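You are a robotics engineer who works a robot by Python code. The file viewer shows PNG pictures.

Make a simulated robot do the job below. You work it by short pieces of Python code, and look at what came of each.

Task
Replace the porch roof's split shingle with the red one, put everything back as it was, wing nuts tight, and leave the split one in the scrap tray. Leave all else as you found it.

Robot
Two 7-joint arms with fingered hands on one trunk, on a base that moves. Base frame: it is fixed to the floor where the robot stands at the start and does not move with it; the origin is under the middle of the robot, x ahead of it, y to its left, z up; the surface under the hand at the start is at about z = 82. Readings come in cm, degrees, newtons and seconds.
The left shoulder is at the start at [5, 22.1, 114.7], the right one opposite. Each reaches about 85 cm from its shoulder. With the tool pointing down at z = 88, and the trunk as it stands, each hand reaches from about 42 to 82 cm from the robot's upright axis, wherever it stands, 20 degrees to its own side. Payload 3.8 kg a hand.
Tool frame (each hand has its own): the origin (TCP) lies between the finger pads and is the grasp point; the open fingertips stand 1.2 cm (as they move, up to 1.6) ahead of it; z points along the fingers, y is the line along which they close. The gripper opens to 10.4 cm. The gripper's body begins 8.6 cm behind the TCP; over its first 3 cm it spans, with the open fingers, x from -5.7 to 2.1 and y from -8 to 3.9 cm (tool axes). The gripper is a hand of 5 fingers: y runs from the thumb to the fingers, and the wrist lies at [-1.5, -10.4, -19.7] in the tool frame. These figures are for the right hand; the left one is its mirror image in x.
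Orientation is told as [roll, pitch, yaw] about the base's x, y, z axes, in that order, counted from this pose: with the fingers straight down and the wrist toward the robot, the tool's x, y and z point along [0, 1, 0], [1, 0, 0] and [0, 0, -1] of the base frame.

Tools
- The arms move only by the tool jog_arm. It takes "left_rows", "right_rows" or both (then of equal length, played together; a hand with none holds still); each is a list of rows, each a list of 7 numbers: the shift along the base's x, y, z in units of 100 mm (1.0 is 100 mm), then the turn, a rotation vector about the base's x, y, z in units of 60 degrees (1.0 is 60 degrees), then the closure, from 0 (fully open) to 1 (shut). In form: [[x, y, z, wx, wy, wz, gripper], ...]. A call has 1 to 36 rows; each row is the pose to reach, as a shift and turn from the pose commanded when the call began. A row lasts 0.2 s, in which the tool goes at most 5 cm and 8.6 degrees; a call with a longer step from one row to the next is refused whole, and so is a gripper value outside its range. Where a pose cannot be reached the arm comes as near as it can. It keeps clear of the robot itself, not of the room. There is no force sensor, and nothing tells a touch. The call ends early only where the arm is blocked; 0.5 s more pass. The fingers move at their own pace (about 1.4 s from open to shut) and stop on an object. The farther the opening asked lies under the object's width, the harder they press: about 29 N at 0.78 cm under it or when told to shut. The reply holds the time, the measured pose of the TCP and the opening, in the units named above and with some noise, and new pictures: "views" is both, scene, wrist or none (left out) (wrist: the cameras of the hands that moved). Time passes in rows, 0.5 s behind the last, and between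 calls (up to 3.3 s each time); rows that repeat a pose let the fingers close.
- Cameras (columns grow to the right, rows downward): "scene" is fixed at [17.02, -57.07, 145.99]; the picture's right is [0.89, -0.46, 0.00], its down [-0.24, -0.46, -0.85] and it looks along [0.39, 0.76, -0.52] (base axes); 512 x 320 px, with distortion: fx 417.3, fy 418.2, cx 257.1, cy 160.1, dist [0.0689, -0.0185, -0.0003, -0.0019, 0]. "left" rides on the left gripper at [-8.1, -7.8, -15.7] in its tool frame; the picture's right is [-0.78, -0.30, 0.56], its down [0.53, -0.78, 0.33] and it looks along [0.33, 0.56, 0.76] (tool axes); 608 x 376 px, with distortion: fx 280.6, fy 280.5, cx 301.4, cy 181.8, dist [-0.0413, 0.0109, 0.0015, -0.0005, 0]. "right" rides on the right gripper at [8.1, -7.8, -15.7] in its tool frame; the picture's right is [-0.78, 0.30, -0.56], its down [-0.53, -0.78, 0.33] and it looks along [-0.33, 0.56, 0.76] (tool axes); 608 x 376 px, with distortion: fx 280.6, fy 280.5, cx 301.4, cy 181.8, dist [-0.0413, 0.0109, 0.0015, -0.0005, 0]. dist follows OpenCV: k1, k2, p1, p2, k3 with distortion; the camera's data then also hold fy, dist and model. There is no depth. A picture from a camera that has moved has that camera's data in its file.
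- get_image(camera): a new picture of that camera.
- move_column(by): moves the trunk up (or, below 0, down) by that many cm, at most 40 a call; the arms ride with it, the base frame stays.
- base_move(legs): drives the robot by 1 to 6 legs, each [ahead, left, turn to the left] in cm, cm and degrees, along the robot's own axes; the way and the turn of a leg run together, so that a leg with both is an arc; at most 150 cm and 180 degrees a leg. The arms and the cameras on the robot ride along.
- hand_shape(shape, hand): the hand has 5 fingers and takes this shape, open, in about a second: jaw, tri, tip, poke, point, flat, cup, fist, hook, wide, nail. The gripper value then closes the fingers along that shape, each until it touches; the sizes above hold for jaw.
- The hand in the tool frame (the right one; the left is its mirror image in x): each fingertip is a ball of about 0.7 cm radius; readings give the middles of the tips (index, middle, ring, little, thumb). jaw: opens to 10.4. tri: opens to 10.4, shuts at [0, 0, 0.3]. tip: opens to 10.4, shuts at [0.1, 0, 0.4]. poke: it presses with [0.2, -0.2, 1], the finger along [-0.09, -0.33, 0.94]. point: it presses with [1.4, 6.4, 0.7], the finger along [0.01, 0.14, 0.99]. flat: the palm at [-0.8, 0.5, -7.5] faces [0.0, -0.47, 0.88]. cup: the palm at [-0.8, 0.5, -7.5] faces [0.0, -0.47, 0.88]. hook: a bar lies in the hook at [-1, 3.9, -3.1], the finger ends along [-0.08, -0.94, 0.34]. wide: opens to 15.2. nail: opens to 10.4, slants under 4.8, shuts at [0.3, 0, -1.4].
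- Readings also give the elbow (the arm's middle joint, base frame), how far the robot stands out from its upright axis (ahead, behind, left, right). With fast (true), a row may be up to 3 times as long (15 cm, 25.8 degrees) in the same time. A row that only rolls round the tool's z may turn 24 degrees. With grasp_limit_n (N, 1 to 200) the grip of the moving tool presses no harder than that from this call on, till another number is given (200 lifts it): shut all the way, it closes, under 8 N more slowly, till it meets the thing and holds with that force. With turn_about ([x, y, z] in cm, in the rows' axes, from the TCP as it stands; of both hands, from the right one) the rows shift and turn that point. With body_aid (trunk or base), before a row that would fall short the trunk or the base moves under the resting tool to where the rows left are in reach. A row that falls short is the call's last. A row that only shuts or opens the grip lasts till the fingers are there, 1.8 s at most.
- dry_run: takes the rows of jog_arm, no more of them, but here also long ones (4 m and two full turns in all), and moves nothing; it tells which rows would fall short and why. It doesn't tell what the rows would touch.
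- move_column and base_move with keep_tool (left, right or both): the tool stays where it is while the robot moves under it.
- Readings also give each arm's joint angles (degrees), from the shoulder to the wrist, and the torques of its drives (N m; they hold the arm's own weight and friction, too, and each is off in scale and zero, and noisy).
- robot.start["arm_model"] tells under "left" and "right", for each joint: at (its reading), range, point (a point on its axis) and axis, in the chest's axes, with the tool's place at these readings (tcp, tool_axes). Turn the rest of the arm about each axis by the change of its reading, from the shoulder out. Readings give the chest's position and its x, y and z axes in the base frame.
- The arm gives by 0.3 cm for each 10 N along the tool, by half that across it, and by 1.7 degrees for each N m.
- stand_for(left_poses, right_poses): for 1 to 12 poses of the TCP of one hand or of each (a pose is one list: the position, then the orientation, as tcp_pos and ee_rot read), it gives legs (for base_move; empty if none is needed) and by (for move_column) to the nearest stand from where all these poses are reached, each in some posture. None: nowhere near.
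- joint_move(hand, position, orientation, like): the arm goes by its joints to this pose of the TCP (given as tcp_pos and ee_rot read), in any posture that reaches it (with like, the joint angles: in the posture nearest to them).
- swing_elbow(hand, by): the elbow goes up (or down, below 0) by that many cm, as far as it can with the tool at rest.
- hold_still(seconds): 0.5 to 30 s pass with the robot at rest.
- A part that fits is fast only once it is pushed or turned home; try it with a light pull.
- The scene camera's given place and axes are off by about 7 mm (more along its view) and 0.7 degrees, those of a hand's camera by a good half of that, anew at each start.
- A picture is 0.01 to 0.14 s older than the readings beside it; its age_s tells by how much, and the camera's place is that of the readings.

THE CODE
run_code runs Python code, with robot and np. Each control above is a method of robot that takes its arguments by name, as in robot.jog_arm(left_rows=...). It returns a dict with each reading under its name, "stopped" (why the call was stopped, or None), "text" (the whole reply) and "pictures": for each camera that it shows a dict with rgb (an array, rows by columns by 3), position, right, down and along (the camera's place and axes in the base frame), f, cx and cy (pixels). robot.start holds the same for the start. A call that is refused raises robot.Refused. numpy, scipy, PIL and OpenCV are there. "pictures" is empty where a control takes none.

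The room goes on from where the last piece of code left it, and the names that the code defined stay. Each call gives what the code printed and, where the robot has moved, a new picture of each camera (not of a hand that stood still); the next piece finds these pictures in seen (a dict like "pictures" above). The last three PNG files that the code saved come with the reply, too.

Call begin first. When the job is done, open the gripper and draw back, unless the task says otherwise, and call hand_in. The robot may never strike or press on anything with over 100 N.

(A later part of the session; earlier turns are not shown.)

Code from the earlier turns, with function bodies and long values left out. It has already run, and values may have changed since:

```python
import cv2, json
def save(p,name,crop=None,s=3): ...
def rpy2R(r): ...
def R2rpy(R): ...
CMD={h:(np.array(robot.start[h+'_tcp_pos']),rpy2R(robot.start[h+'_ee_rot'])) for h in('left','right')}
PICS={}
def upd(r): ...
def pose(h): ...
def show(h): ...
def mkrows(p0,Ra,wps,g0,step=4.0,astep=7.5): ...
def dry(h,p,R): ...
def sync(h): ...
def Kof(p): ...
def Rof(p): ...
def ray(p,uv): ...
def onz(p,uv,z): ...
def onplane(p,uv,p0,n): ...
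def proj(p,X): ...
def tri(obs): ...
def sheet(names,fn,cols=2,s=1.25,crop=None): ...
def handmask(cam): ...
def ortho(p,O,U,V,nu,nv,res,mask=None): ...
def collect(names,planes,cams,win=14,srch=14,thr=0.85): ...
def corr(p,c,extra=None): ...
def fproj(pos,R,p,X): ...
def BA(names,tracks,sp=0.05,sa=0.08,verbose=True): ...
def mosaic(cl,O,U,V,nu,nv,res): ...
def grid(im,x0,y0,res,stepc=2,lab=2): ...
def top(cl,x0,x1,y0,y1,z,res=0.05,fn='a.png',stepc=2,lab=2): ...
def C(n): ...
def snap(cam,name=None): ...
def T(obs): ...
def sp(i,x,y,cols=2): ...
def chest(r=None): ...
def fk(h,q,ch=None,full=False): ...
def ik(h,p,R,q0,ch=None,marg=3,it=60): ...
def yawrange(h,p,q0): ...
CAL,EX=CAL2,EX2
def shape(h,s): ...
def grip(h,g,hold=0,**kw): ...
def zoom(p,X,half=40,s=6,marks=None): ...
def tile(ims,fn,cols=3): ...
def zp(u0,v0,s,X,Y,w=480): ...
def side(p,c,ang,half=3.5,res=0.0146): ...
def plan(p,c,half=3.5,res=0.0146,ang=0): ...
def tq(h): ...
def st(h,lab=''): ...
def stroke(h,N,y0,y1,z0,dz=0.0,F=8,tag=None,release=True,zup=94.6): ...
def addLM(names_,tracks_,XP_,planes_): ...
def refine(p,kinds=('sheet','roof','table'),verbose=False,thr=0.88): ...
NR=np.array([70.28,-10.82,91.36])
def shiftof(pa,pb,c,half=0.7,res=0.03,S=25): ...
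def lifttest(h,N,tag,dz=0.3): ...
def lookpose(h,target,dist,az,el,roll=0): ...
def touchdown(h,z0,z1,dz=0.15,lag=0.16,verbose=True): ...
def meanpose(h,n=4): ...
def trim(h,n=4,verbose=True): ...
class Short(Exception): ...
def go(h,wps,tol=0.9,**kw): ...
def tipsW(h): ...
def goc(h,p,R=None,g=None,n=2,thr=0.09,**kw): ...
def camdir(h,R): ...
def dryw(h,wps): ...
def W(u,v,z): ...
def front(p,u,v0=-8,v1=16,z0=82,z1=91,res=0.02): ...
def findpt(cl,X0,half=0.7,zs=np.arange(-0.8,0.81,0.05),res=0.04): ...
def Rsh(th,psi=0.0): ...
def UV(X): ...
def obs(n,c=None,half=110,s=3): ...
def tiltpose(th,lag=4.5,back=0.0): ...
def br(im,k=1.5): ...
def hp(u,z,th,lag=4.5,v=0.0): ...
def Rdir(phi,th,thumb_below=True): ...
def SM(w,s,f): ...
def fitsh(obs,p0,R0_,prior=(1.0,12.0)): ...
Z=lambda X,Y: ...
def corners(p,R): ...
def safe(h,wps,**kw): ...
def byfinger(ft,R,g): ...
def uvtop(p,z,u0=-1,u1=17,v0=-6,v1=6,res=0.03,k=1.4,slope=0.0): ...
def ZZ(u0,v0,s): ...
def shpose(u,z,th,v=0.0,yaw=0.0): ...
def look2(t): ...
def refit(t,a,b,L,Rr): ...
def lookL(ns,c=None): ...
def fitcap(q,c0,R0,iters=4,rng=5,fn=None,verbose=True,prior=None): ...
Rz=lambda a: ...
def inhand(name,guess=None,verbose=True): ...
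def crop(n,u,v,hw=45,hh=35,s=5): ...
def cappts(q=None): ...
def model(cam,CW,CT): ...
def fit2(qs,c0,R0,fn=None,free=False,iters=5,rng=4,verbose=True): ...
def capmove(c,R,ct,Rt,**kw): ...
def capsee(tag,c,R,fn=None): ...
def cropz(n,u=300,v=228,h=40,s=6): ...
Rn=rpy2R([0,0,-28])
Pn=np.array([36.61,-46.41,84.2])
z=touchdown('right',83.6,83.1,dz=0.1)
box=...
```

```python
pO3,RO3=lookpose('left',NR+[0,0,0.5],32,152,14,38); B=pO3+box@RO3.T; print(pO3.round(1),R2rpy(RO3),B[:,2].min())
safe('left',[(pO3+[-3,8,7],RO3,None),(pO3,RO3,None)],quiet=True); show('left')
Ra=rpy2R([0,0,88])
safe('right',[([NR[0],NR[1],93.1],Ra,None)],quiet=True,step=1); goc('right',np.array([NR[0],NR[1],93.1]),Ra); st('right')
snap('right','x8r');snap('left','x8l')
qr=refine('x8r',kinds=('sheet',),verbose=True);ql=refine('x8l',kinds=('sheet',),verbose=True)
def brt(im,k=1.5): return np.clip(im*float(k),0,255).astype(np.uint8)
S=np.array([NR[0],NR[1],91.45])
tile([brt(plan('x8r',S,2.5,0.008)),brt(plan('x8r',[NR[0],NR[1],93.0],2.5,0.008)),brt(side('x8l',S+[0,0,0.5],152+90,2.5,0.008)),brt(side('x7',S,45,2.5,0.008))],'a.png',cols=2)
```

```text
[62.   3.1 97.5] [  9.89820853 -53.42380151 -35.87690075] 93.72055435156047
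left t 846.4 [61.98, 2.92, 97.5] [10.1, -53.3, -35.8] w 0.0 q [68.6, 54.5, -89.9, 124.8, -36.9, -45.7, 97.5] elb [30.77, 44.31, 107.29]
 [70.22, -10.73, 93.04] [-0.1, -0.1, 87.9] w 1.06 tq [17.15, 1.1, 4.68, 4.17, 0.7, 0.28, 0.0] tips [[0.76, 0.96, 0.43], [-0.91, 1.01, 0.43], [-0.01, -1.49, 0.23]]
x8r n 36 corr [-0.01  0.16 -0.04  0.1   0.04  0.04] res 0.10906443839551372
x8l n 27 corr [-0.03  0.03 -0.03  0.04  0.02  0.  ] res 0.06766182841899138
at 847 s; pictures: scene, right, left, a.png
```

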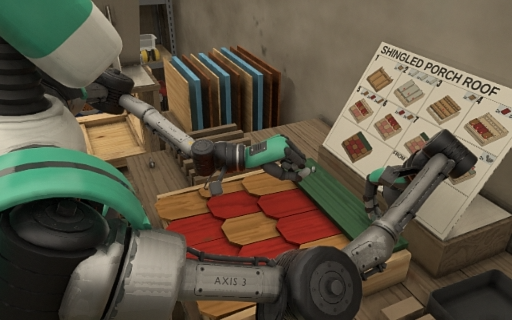

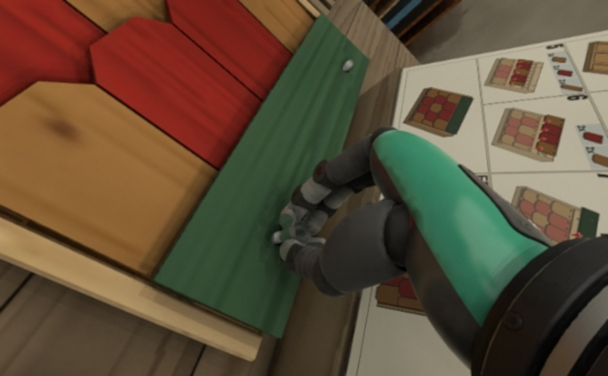

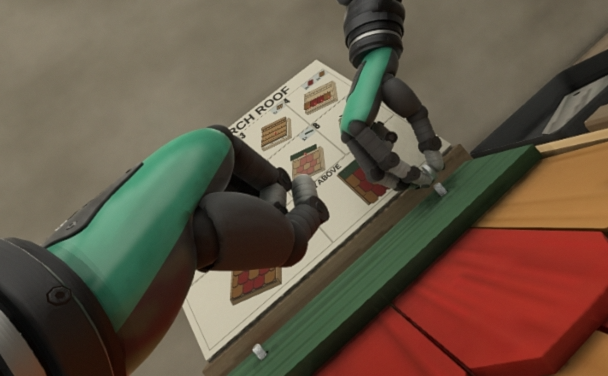

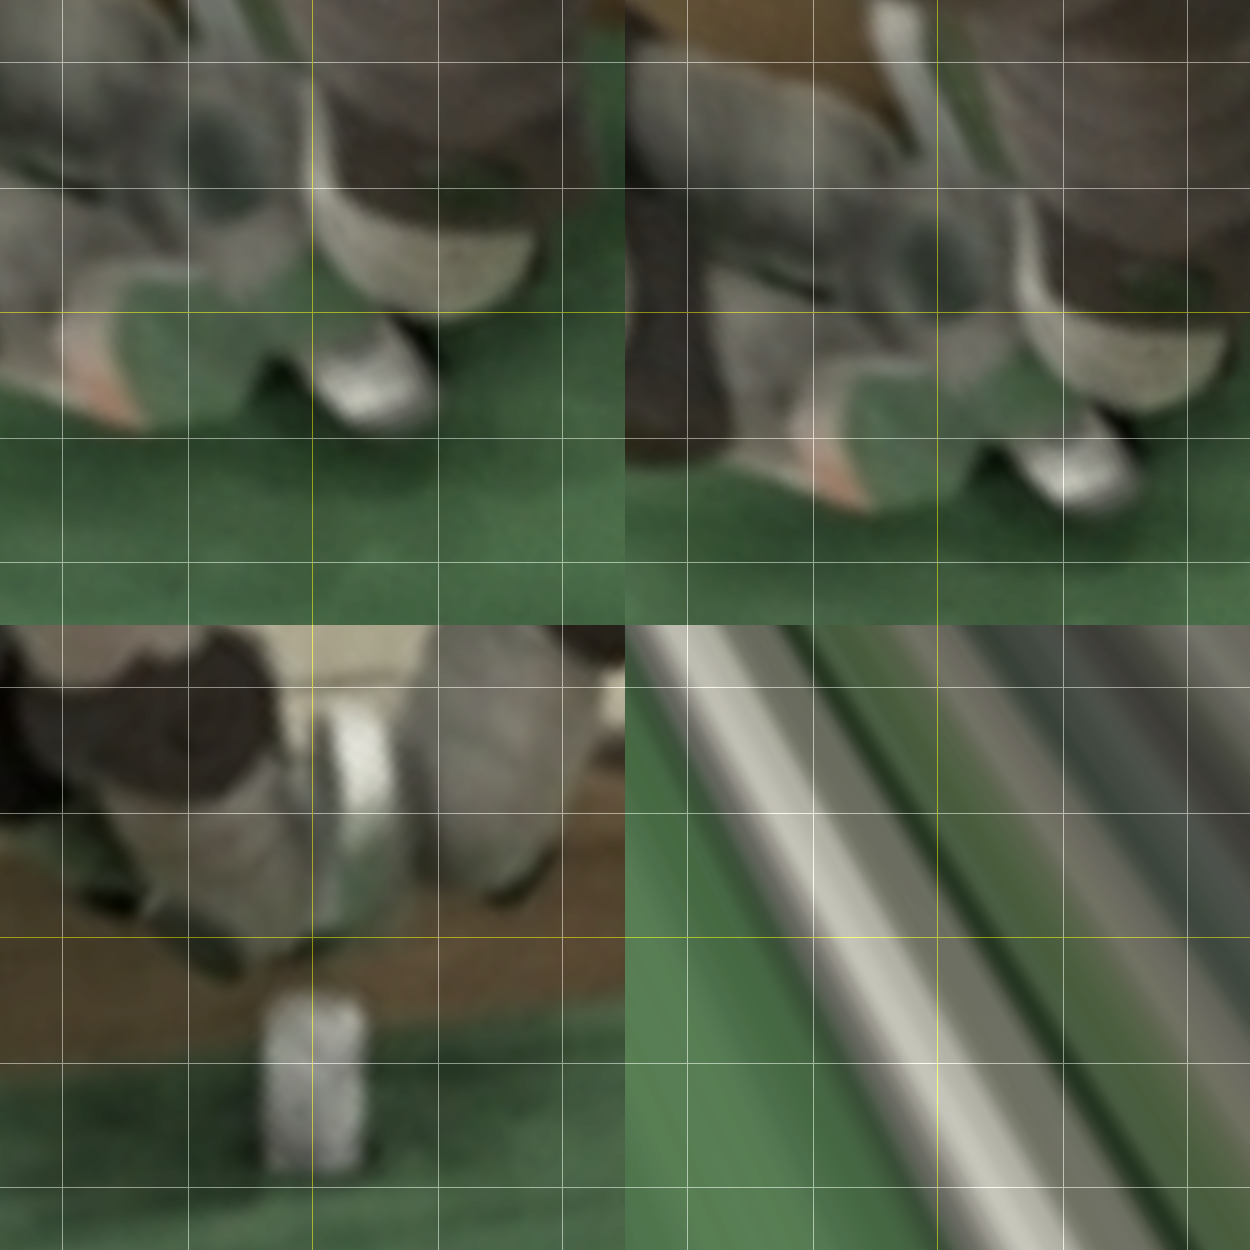

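```python
def zz(n,Xs,hw=22,s=11,k=1.6,c=None):
    q=C(n); im=brt(zoom(q,Xs[0] if c is None else c,hw,s,marks=np.array(Xs)),k); cv2.putText(im,n,(3,34),0,0.6,(255,255,0),2); return im
def ring(c,r,n=16): return [np.array(c)+r*np.array([np.cos(a),np.sin(a),0]) for a in np.arange(n)*2*np.pi/n]
def nutm(c): return [np.array(c,float)]+ring(c,0.43,8)+ring(c,0.92,16)
for n in ['s8c','s8e','s7c','t1','t2','x7']: refine(n,kinds=('sheet',))
ims=[zz('s7c',nutm([NR[0],NR[1],91.8])),zz('s8c',nutm([NR[0],NR[1],91.86])),zz('t2',nutm([NR[0],NR[1],93.3])),
     zz('x7',nutm([NR[0],NR[1],94.45])),zz('x8r',nutm([NR[0],NR[1],92.95])),zz('x8l',nutm([NR[0],NR[1],92.95])+ring([NR[0],NR[1],91.95],0.92))]
tile(ims,'a.png')
for n in ['s7c','s8c','t2','x7','x8r']: print(n,C(n)['position'].round(2))
```

```text
s7c [ 61.84 -18.51 107.71]
s8c [ 61.81 -18.52 107.72]
t2 [ 61.89 -18.38 109.19]
x7 [ 62.06 -18.59 110.32]
x8r [ 62.03 -18.61 108.87]
at 847 s; pictures: a.png
```

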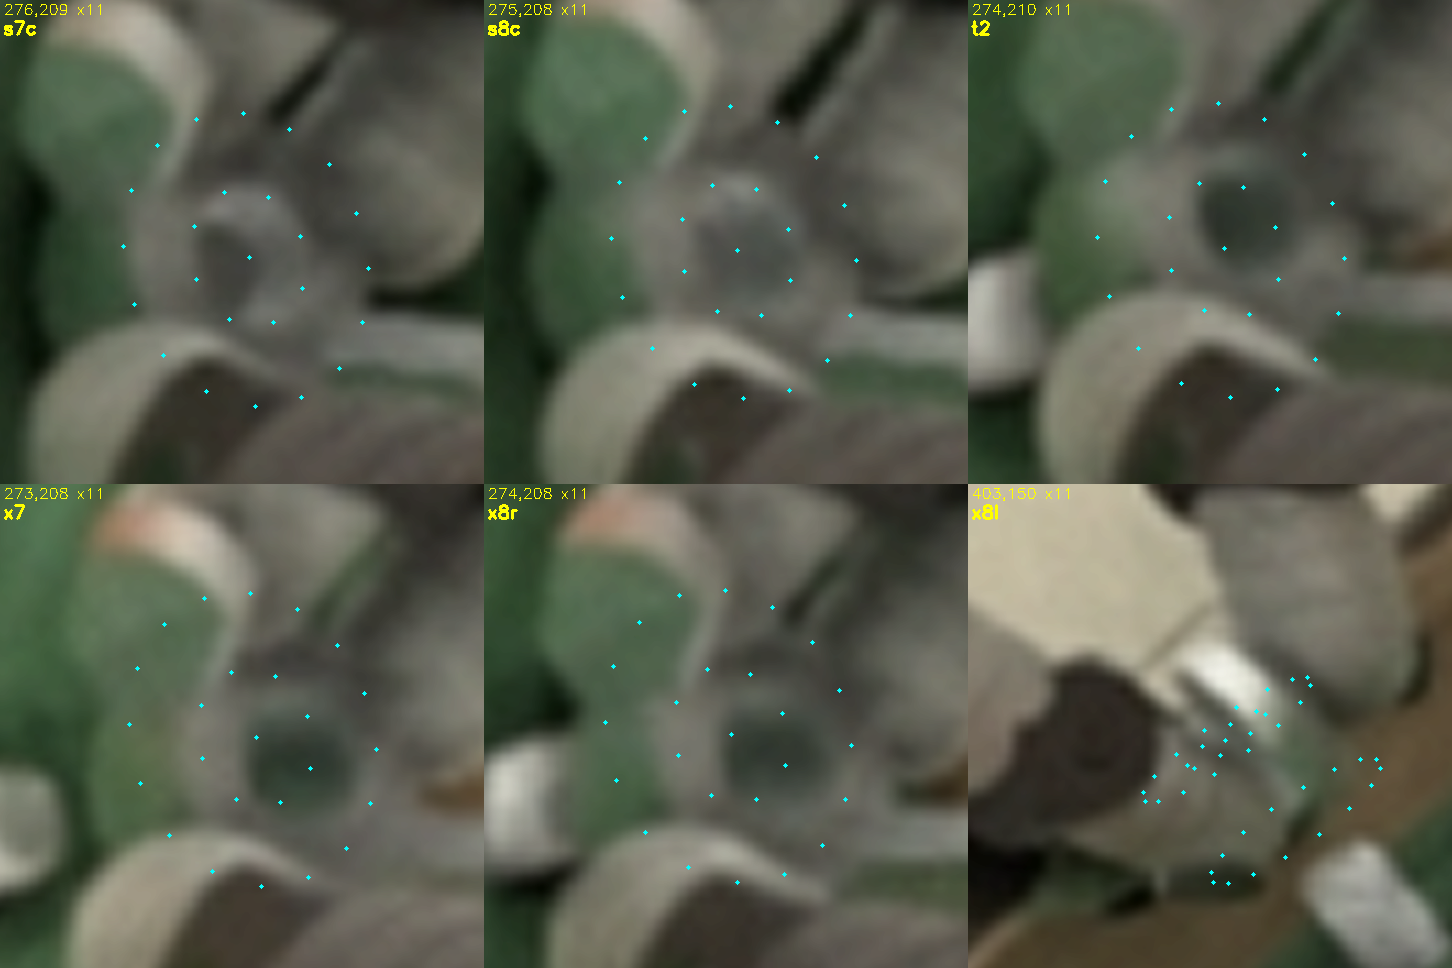

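```python
def see2(tag,zt,N=NR,h='right',fn='a.png',az=152):
    o='left' if h=='right' else 'right'
    snap(h,tag+'h');snap(o,tag+'o');refine(tag+'h',kinds=('sheet',));refine(tag+'o',kinds=('sheet',))
    ims=[zz(tag+'h',nutm([N[0],N[1],zt])),brt(plan(tag+'h',[N[0],N[1],zt],2.42,0.01)),brt(side(tag+'o',[N[0],N[1],92.0],az+90,2.42,0.01))]
    ims=[cv2.resize(i,(484,484)) for i in ims]
    if fn: tile(ims,fn)
    return ims
p=CMD['right'][0]+[-0.36,-0.05,-0.3]
go('right',(p,None,None),quiet=True,hold=1); st('right'); see2('x9',92.62);
```

```text
[70.06, -10.82, 92.79] [-0.2, -0.2, 87.9] w 1.06 tq [16.13, 0.98, 4.79, 4.05, 0.74, 0.31, -0.09] tips [[0.76, 0.96, 0.43], [-0.91, 1.01, 0.43], [-0.01, -1.49, 0.23]]
at 848 s; pictures: scene, right, a.png
```

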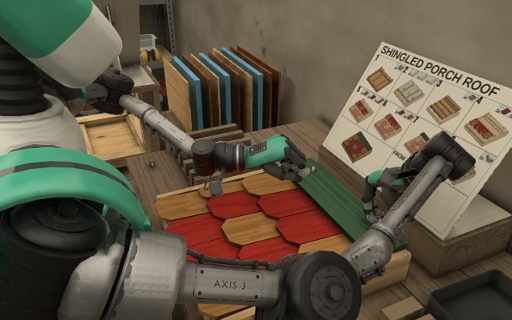

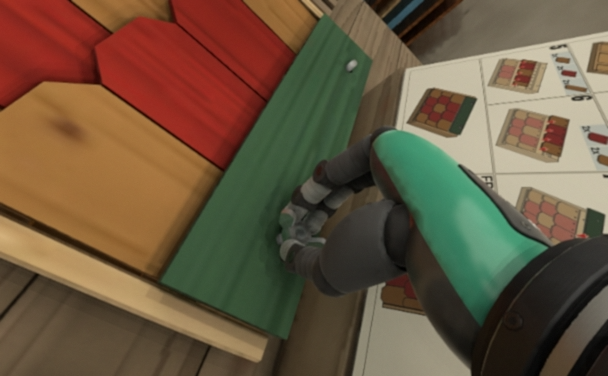

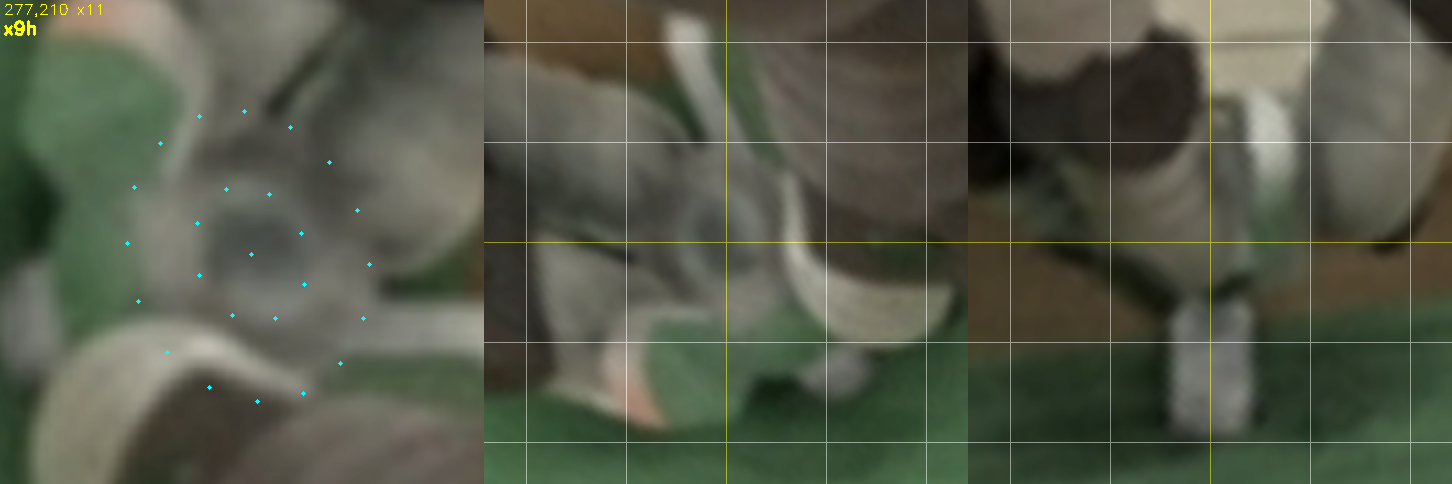

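```python
ims=[]
p=CMD['right'][0].copy(); print(p)
for i,dz in enumerate([0.4,0.7,0.9]):
    go('right',(p+[0,-0.02,-dz],None,None),quiet=True,step=0.2); st('right'); ims+=see2(f'x10{i}',92.62-dz,fn=None); print(C(f'x10{i}h')['position'].round(2))
tile(ims,'a.png')
```

```text
[ 69.92 -10.87  92.8 ]
 [69.87, -10.83, 92.42] [-0.2, -0.2, 87.9] w 1.07 tq [16.12, 1.68, 5.01, 3.89, 0.47, 0.13, -0.02] tips [[0.76, 0.96, 0.43], [-0.91, 1.01, 0.43], [-0.01, -1.49, 0.23]]
[ 61.57 -18.69 108.3 ]
 [70.01, -10.89, 92.02] [-0.1, -0.2, 87.9] w 1.05 tq [16.11, 1.24, 5.0, 3.91, 0.47, 0.15, 0.02] tips [[0.76, 0.96, 0.43], [-0.95, 1.06, 0.36], [-0.01, -1.49, 0.23]]
[ 61.67 -18.65 107.87]
 [69.92, -10.85, 91.97] [-0.1, -0.2, 87.9] w 1.05 tq [16.62, 0.49, 4.62, 4.13, 0.4, 0.32, -0.03] tips [[0.76, 0.96, 0.43], [-0.95, 1.06, 0.36], [-0.01, -1.49, 0.23]]
[ 61.7  -18.6  107.76]
at 850 s; pictures: scene, right, a.png
```

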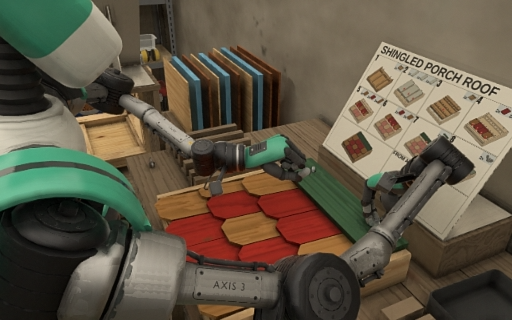

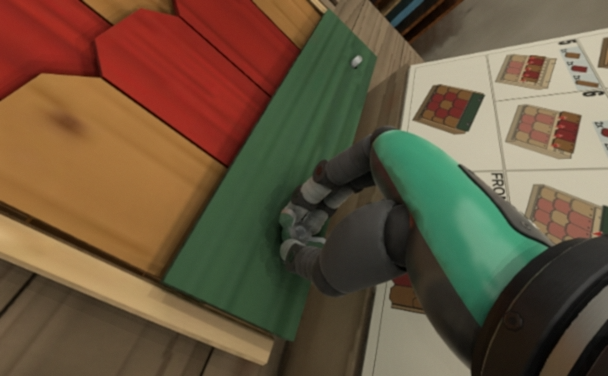

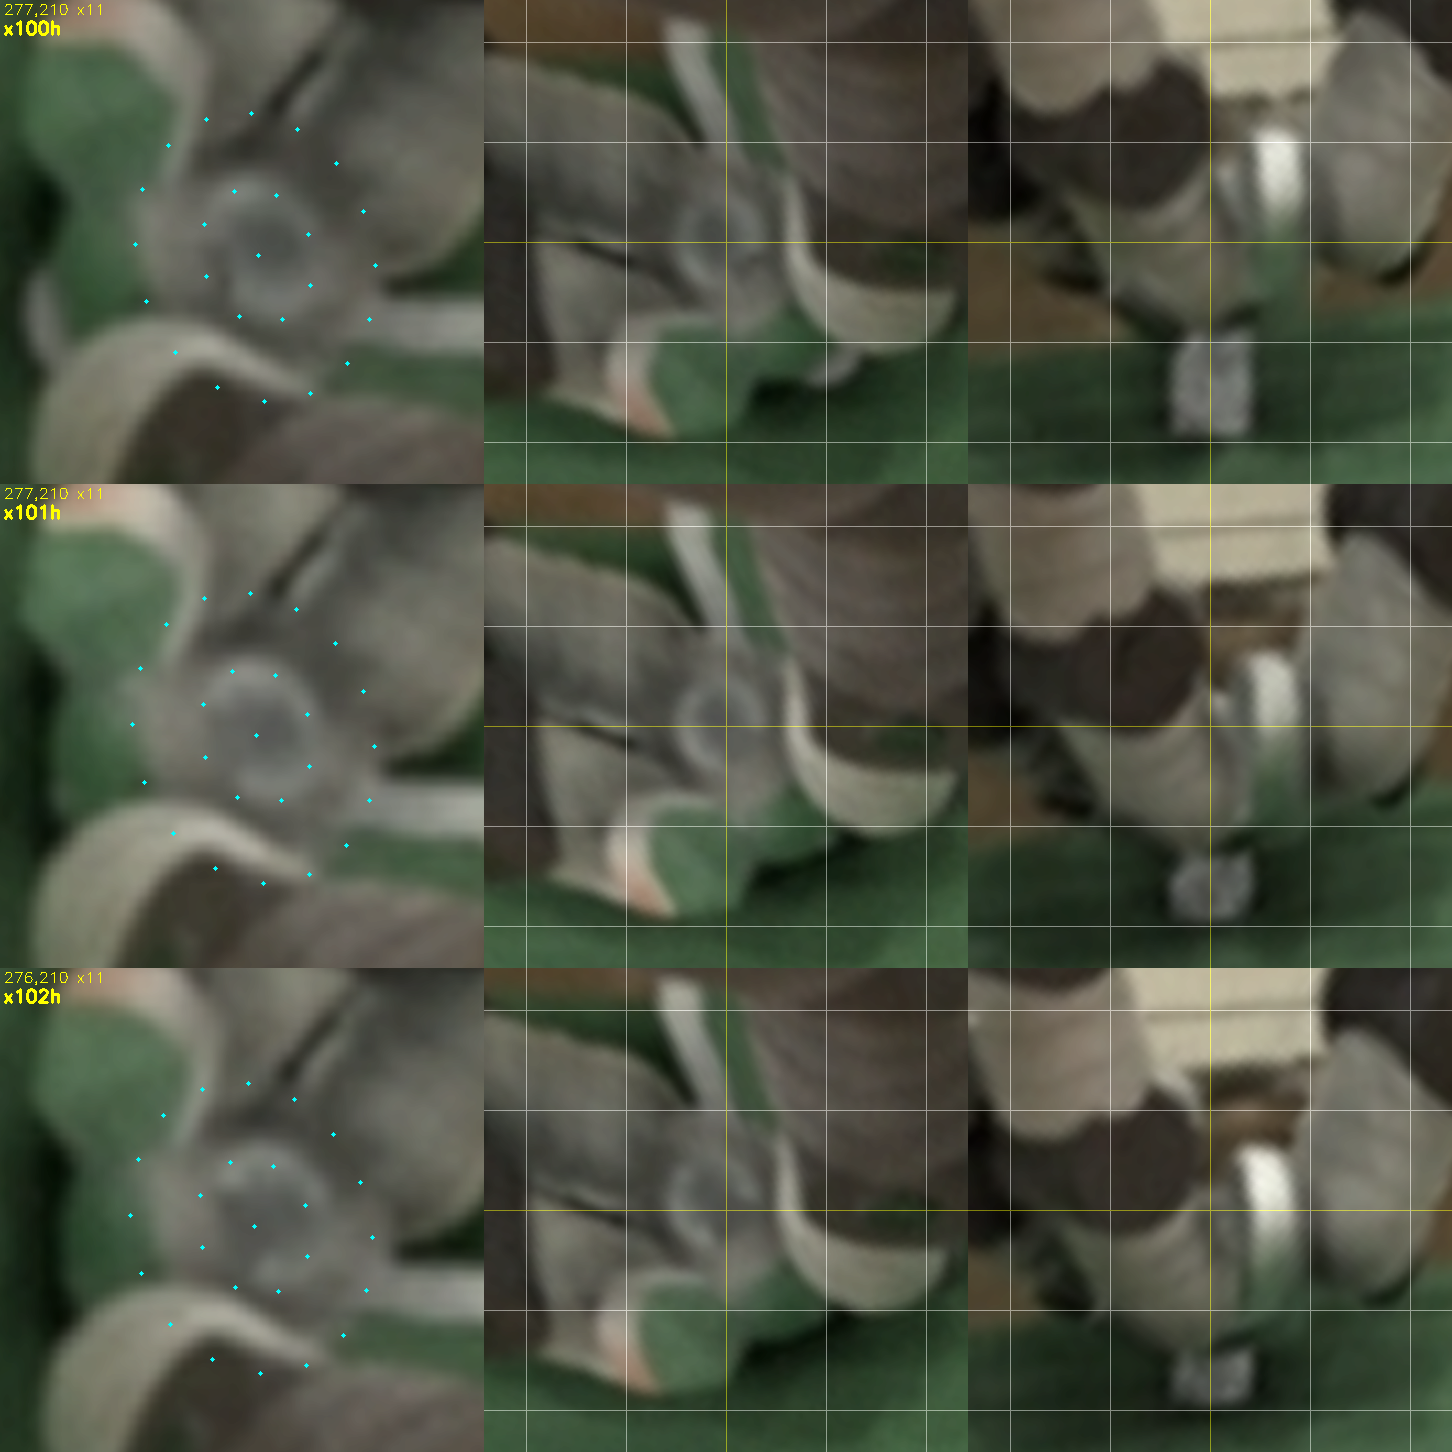

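```python
def toolpt(n,uv,zt,h='right'):
    raw=PICS[n];q=corr(raw,CAL[raw['cam']]);p,R=pose(h); return R.T@(onz(q,uv,p[2]-zt)-p)
print(toolpt('x102h',(299.8,231.8),0.1).round(2))
off=np.array([-0.25,-0.03,0])
def turn(h,N,y0,y1,z0,z1,off,n=8,astep=8):
    wp=[]
    for i in range(1,n+1):
        a=y0+(y1-y0)*i/n;R=rpy2R([0,0,a]); wp.append((np.array([N[0],N[1],z0+(z1-z0)*i/n])-R@off,R,None))
    return go(h,wp,quiet=True,astep=astep)
ims=[]
turn('right',NR,88,28,91.9,91.86,off,n=4,astep=5); st('right'); ims+=see2('x11',91.84,fn=None)
turn('right',NR,28,-32,91.86,91.83,off,n=4,astep=5); st('right'); ims+=see2('x12',91.82,fn=None)
turn('right',NR,-32,-97,91.83,91.8,off,n=4,astep=5); st('right'); ims+=see2('x13',91.8,fn=None)
tile(ims,'a.png')
```

```text
[-0.33  0.06  0.1 ]
 [70.11, -10.6, 91.86] [-0.1, 0.1, 27.6] w 0.87 tq [15.2, 1.18, 6.71, 3.84, -0.14, 0.86, 0.0] tips [[0.84, 0.83, 0.35], [-0.95, 1.06, 0.36], [0.02, -1.46, 0.32]]
 [70.44, -10.69, 91.8] [-0.2, -0.1, -32.2] w 0.82 tq [15.64, -1.78, 5.16, 4.44, -0.42, 0.67, 0.13] tips [[0.84, 0.83, 0.35], [-0.95, 1.06, 0.36], [0.04, -1.43, 0.32]]
 [70.61, -11.04, 91.76] [0.1, -0.3, -97.3] w 0.88 tq [16.83, -1.17, 3.08, 1.15, -0.48, -0.14, 0.04] tips [[0.84, 0.83, 0.35], [-0.79, 1.18, 0.37], [0.02, -1.4, 0.28]]
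at 860 s; pictures: scene, right, a.png
```

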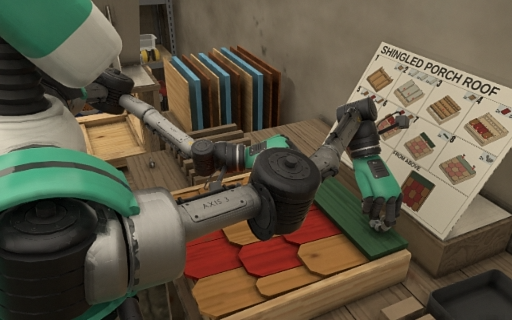

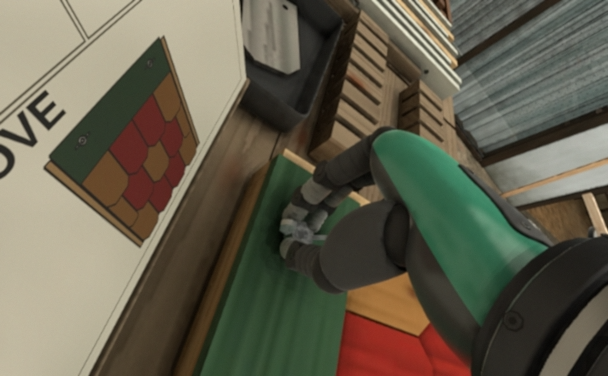

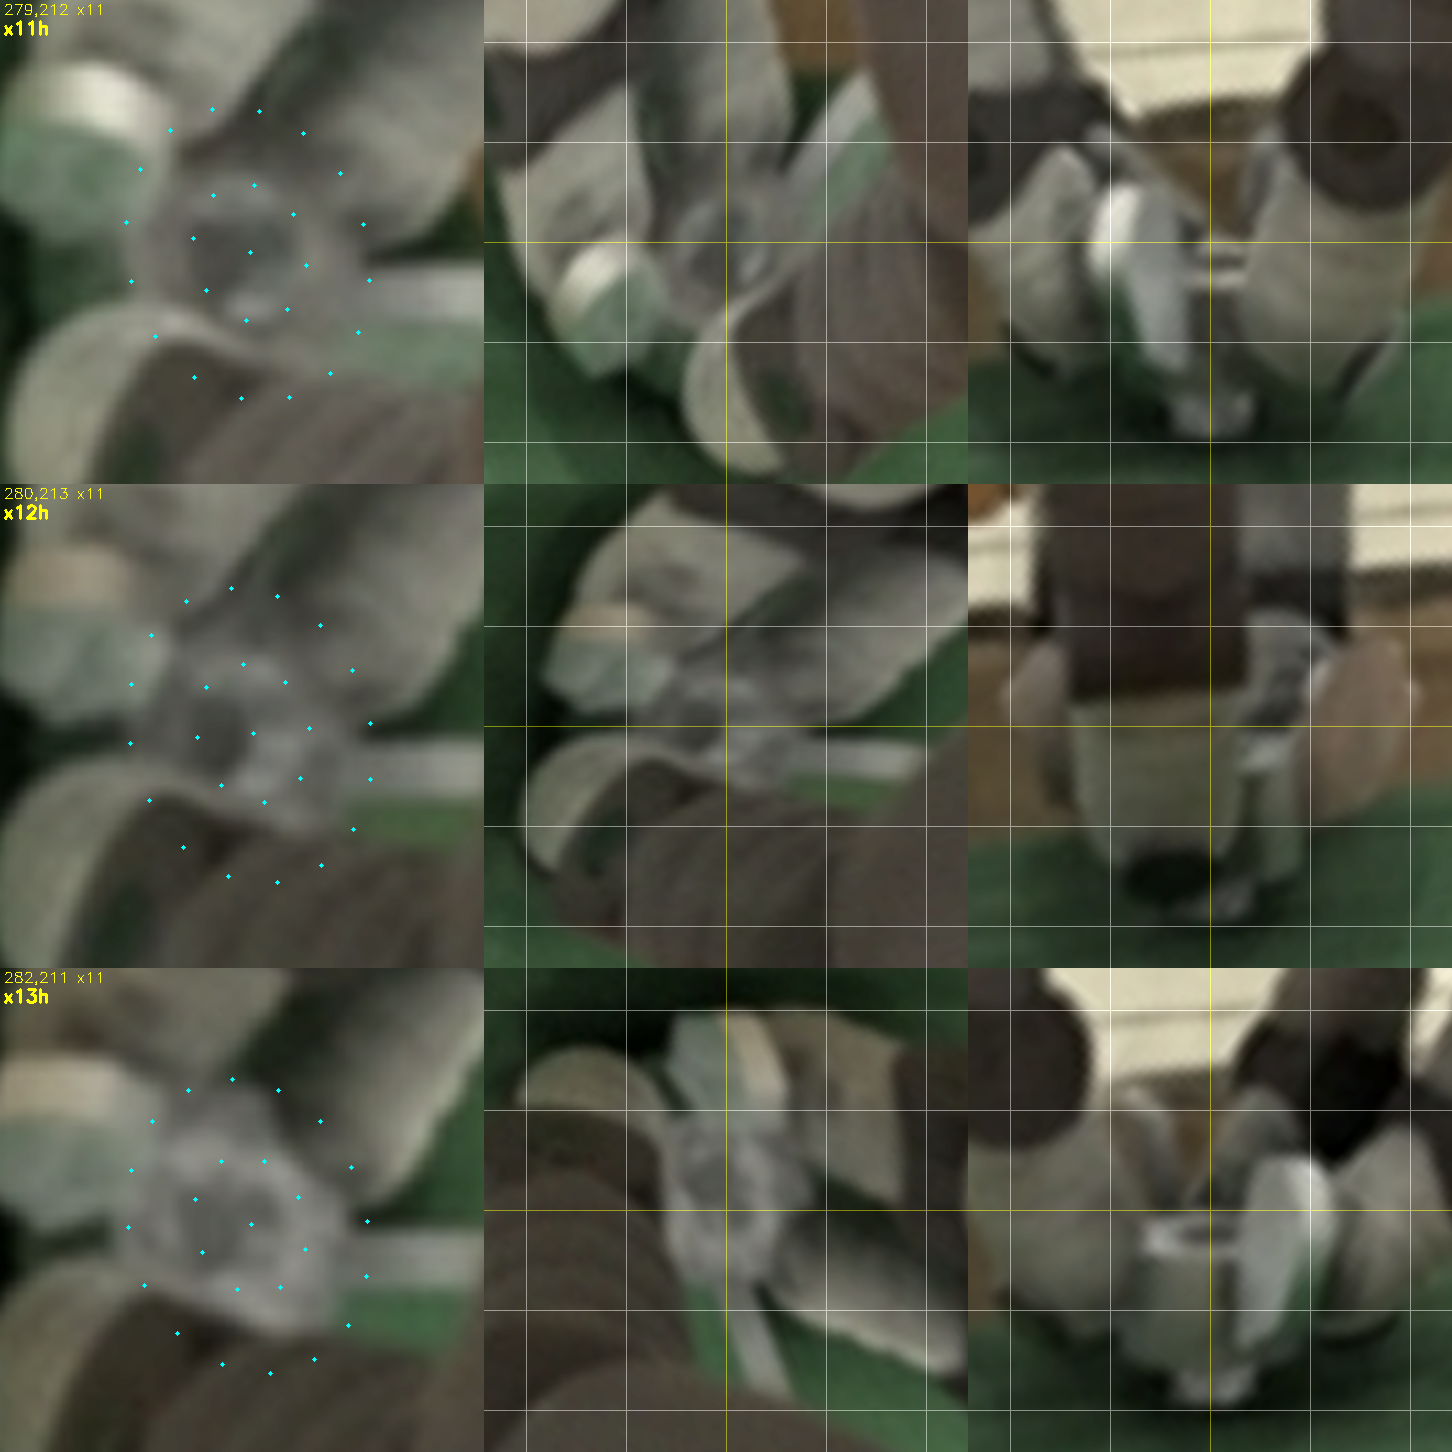

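```python
p=CMD['right'][0].copy()
go('right',(p+[0,0,0.3],None,None),quiet=True,hold=1); st('right'); ims=see2('x14',91.8,fn=None)
go('right',(p+[0,0,0.05],None,None),quiet=True); grip('right',0.6,hold=1); ims+=see2('x15',91.8,fn=None)
go('right',([NR[0],NR[1],94.6],None,None),quiet=True,step=1.2); ims+=see2('x16',91.8,fn=None)
tile(ims,'a.png')
```

```text
[70.49, -10.96, 92.01] [-0.1, -0.2, -97.3] w 0.88 tq [19.65, -1.54, 3.66, 2.1, -0.82, -0.01, 0.11] tips [[0.84, 0.83, 0.35], [-0.79, 1.18, 0.37], [0.02, -1.4, 0.28]]
at 864 s; pictures: scene, right, a.png
```

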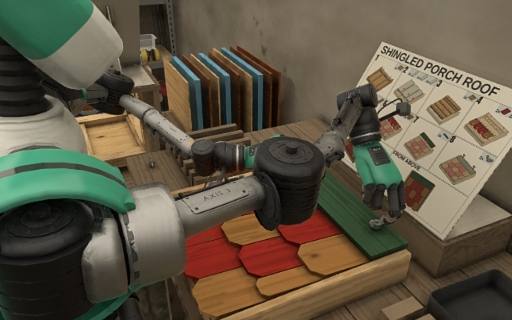

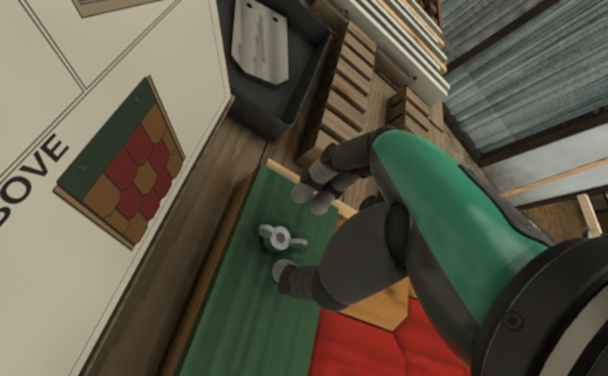

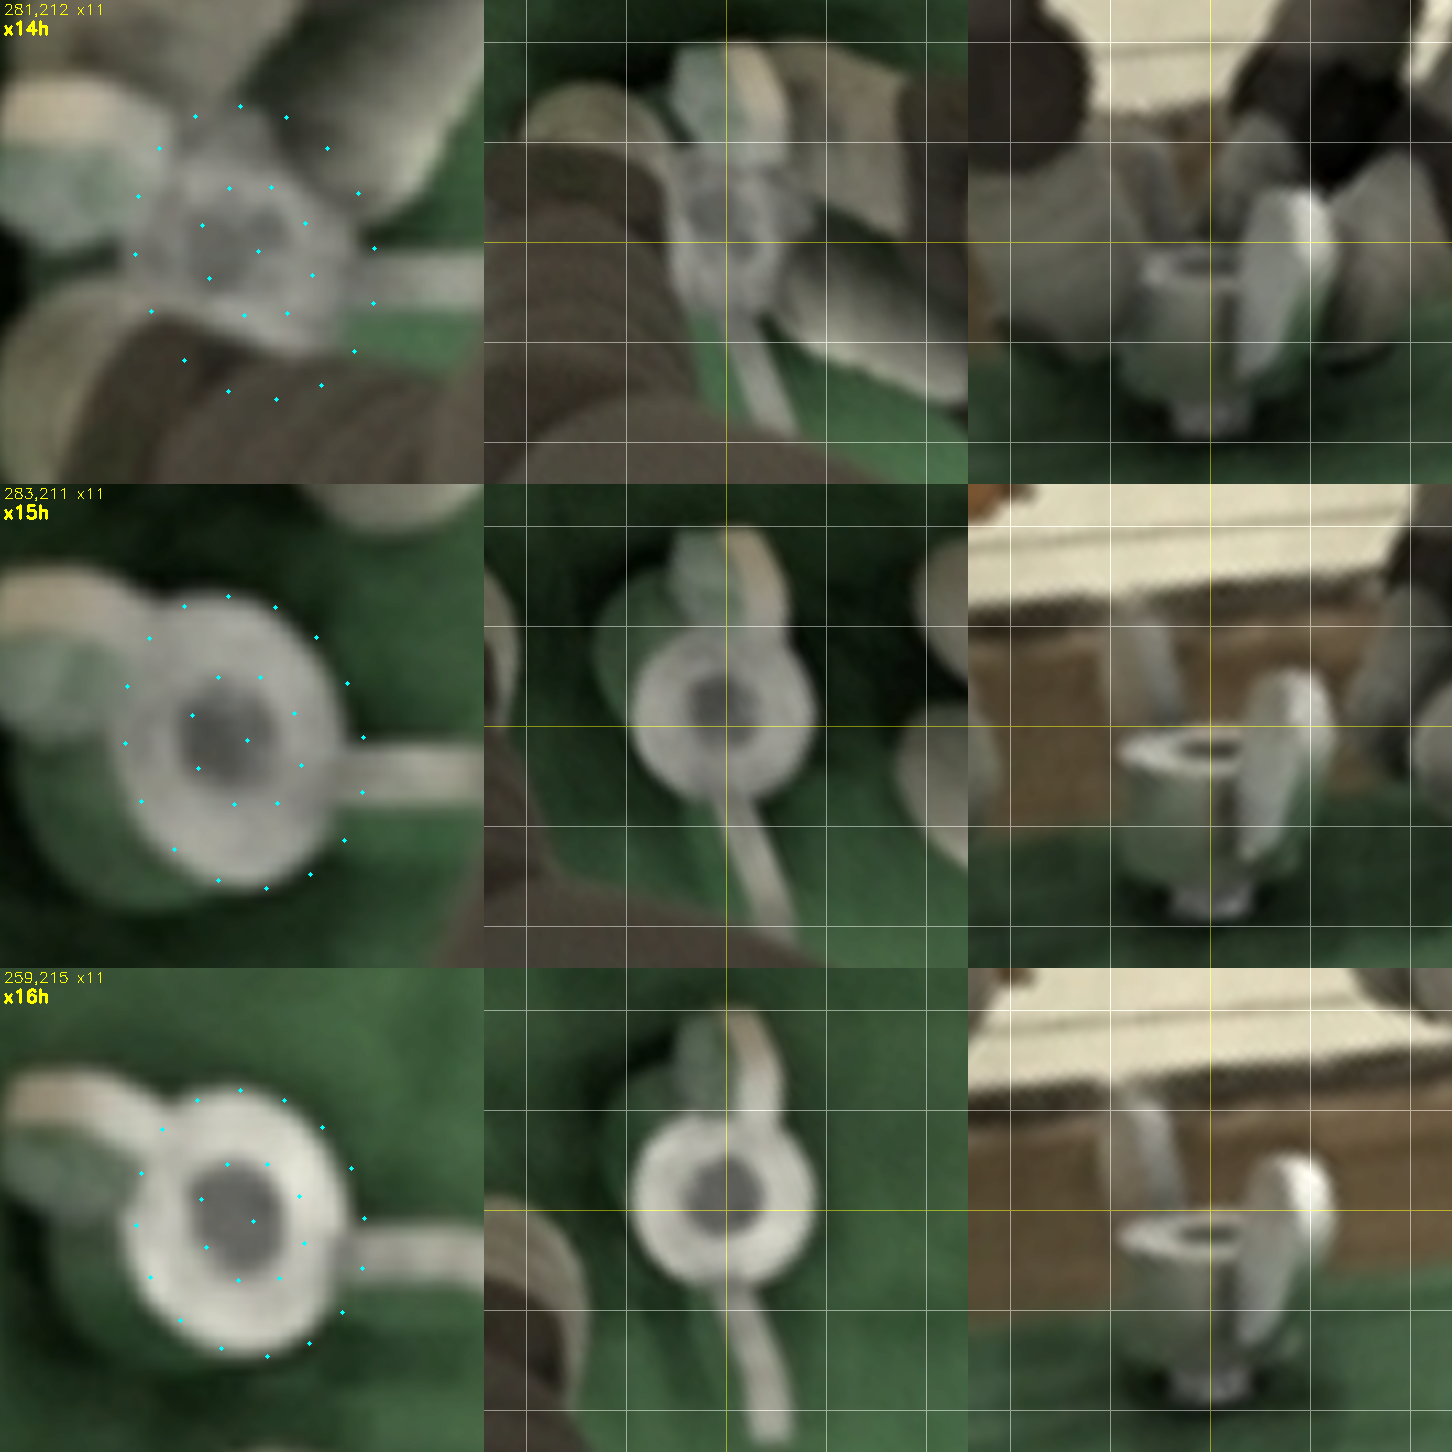

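```python
def cw(h,N,y0,y1,zt,tag,F=8,dz=-0.06,az=152,off=np.zeros(3),zup=94.6,pre=None):
    p,R=CMD[h]; yc=R2rpy(R)[2]
    go(h,[([N[0],N[1],zup],None,0.6),(None,rpy2R([0,0,(yc+y0)/2]),None),(None,rpy2R([0,0,y0]),None)],quiet=True,astep=8)
    go(h,([N[0],N[1],zt+0.14],None,None),step=1.2,quiet=True)
    grip(h,1.0,hold=2,grasp_limit_n=F)
    turn(h,N,y0,y1,zt+0.14,zt+0.14+dz,off,n=max(1,int(np.ceil(abs(y1-y0)/23.2))),astep=8); st(h,tag)
    snap(h,tag+'g')
    grip(h,0.6,hold=1)
    go(h,([N[0],N[1],zup],None,None),step=1.5,quiet=True)
    ims=see2(tag,zt+dz,N=N,h=h,fn=None,az=az)
    ims[0]=cv2.resize(cropz(tag+'g',u=300 if h=='right' else 304),(484,484))
    return ims
ims=[];zt=91.76
for i in range(3):
    ims+=cw('right',NR,88,-97,zt,f'y{i}'); zt-=0.0625
tile(ims,'a.png')
```

```text
y0 [70.29, -10.88, 91.95] [0.1, -0.2, -97.1] w 0.91 tq [18.21, -0.48, 3.87, -0.13, -0.91, -0.1, 0.09] tips [[0.8, 1.03, 0.36], [-0.91, 1.03, 0.42], [0.08, -1.36, 0.33]]
y1 [70.26, -11.0, 91.76] [0.0, -0.2, -97.1] w 0.76 tq [18.67, -1.28, 3.77, 0.42, -0.78, 0.3, 0.14] tips [[0.81, 0.92, 0.36], [-0.83, 1.02, 0.42], [-0.06, -1.43, 0.26]]
y2 [70.1, -10.91, 91.66] [0.3, -0.2, -97.3] w 1.16 tq [18.79, -0.94, 3.92, 0.08, -0.87, 0.5, 0.17] tips [[0.79, 1.01, 0.25], [-0.88, 1.0, 0.41], [-0.16, -1.47, 0.2]]
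at 914 s; pictures: scene, a.png
```

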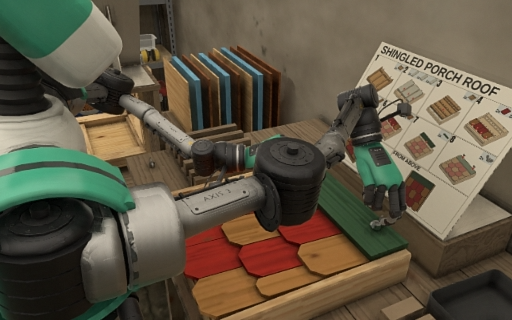

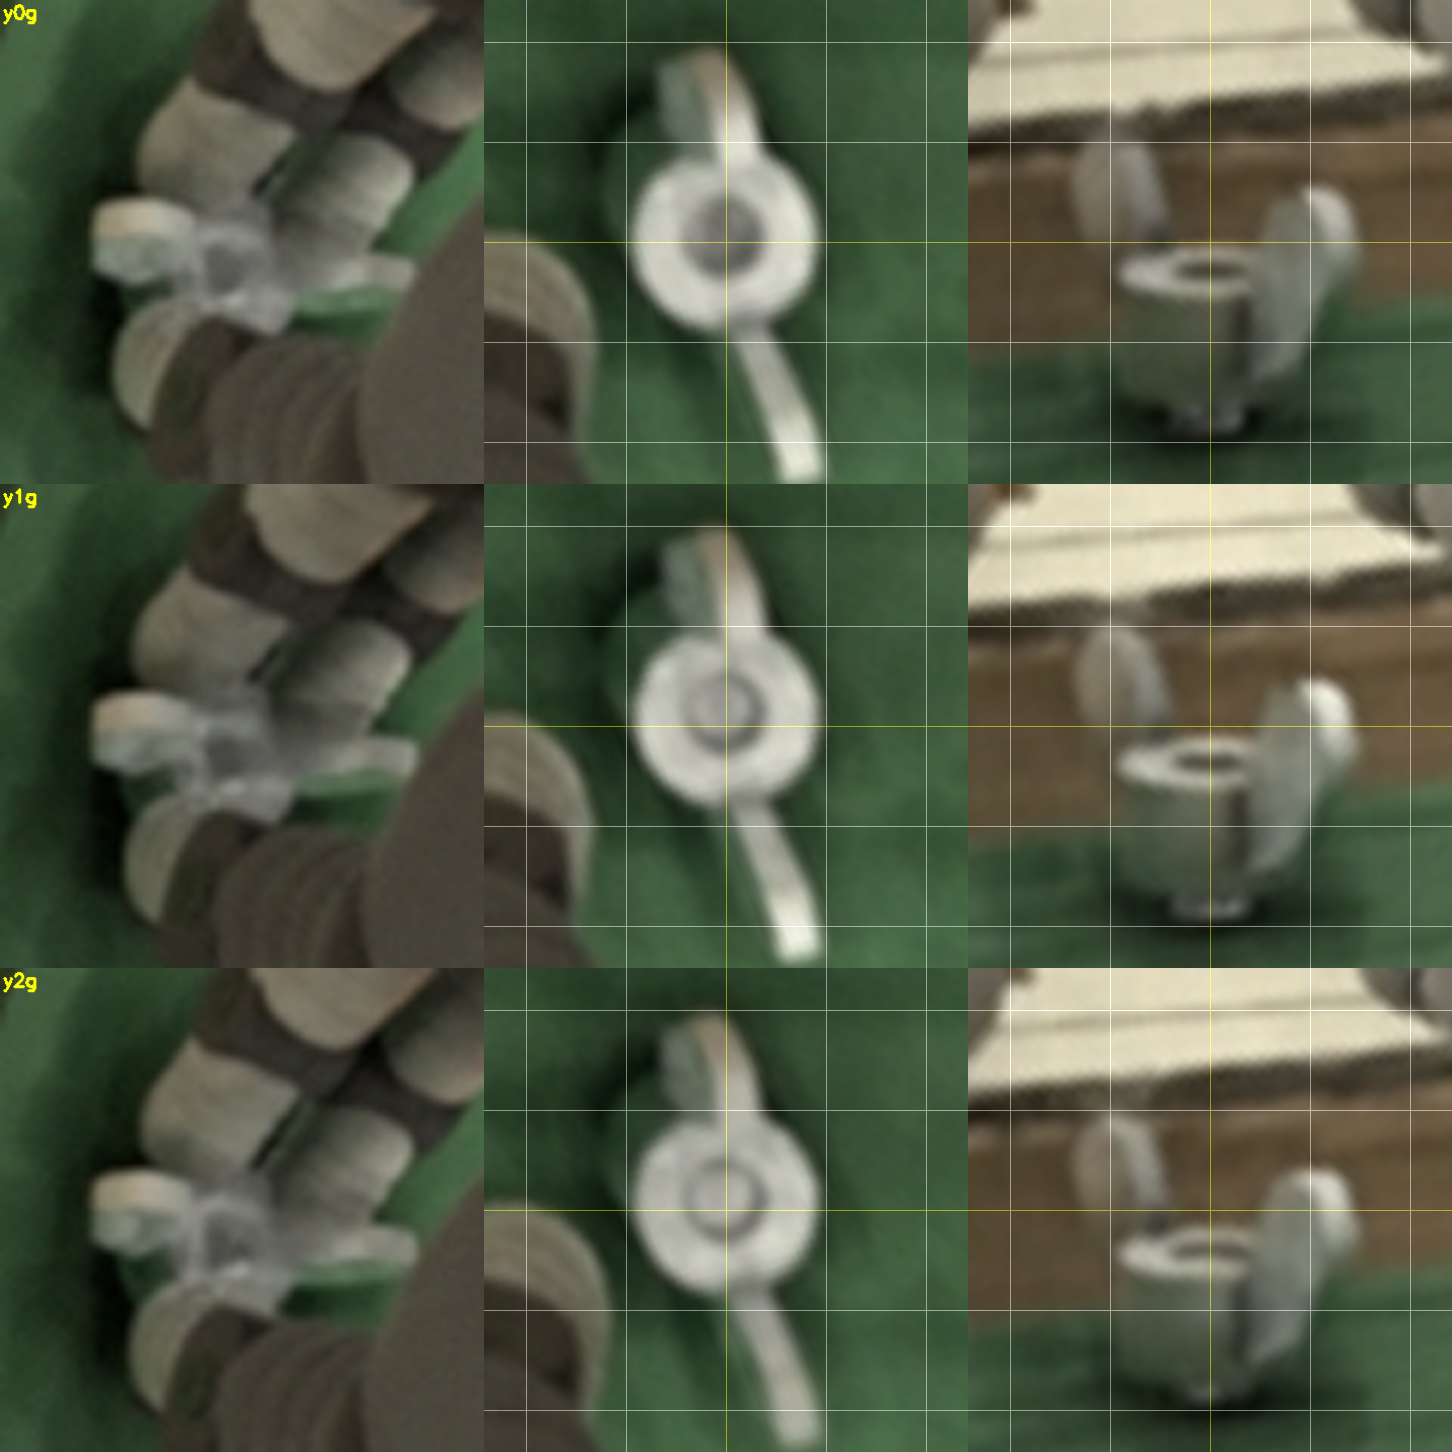

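```python
ims=[]
for i in range(3,6):
    ims+=cw('right',NR,88,-97,zt,f'y{i}'); zt-=0.0625
print(zt)
tile(ims,'a.png')
```

```text
y3 [70.22, -10.92, 91.69] [0.3, -0.4, -97.2] w 0.63 tq [19.32, -0.15, 3.84, 0.26, -1.17, 0.43, 0.17] tips [[1.0, 0.85, 0.54], [-0.85, 1.12, 0.4], [-0.05, -1.41, 0.32]]
y4 [70.24, -10.83, 91.5] [0.0, -0.4, -97.3] w 0.93 tq [19.38, -0.59, 3.94, -0.02, -1.13, 0.47, 0.23] tips [[0.84, 1.04, 0.44], [-0.91, 1.07, 0.38], [-0.03, -1.31, 0.27]]
y5 [70.24, -10.83, 91.49] [0.0, -0.7, -97.3] w 1.09 tq [19.63, -0.34, 3.97, 0.09, -1.25, 0.44, 0.21] tips [[0.95, 1.02, 0.39], [-0.95, 0.98, 0.4], [-0.01, -1.41, 0.16]]
91.385
at 964 s; pictures: scene, a.png
```

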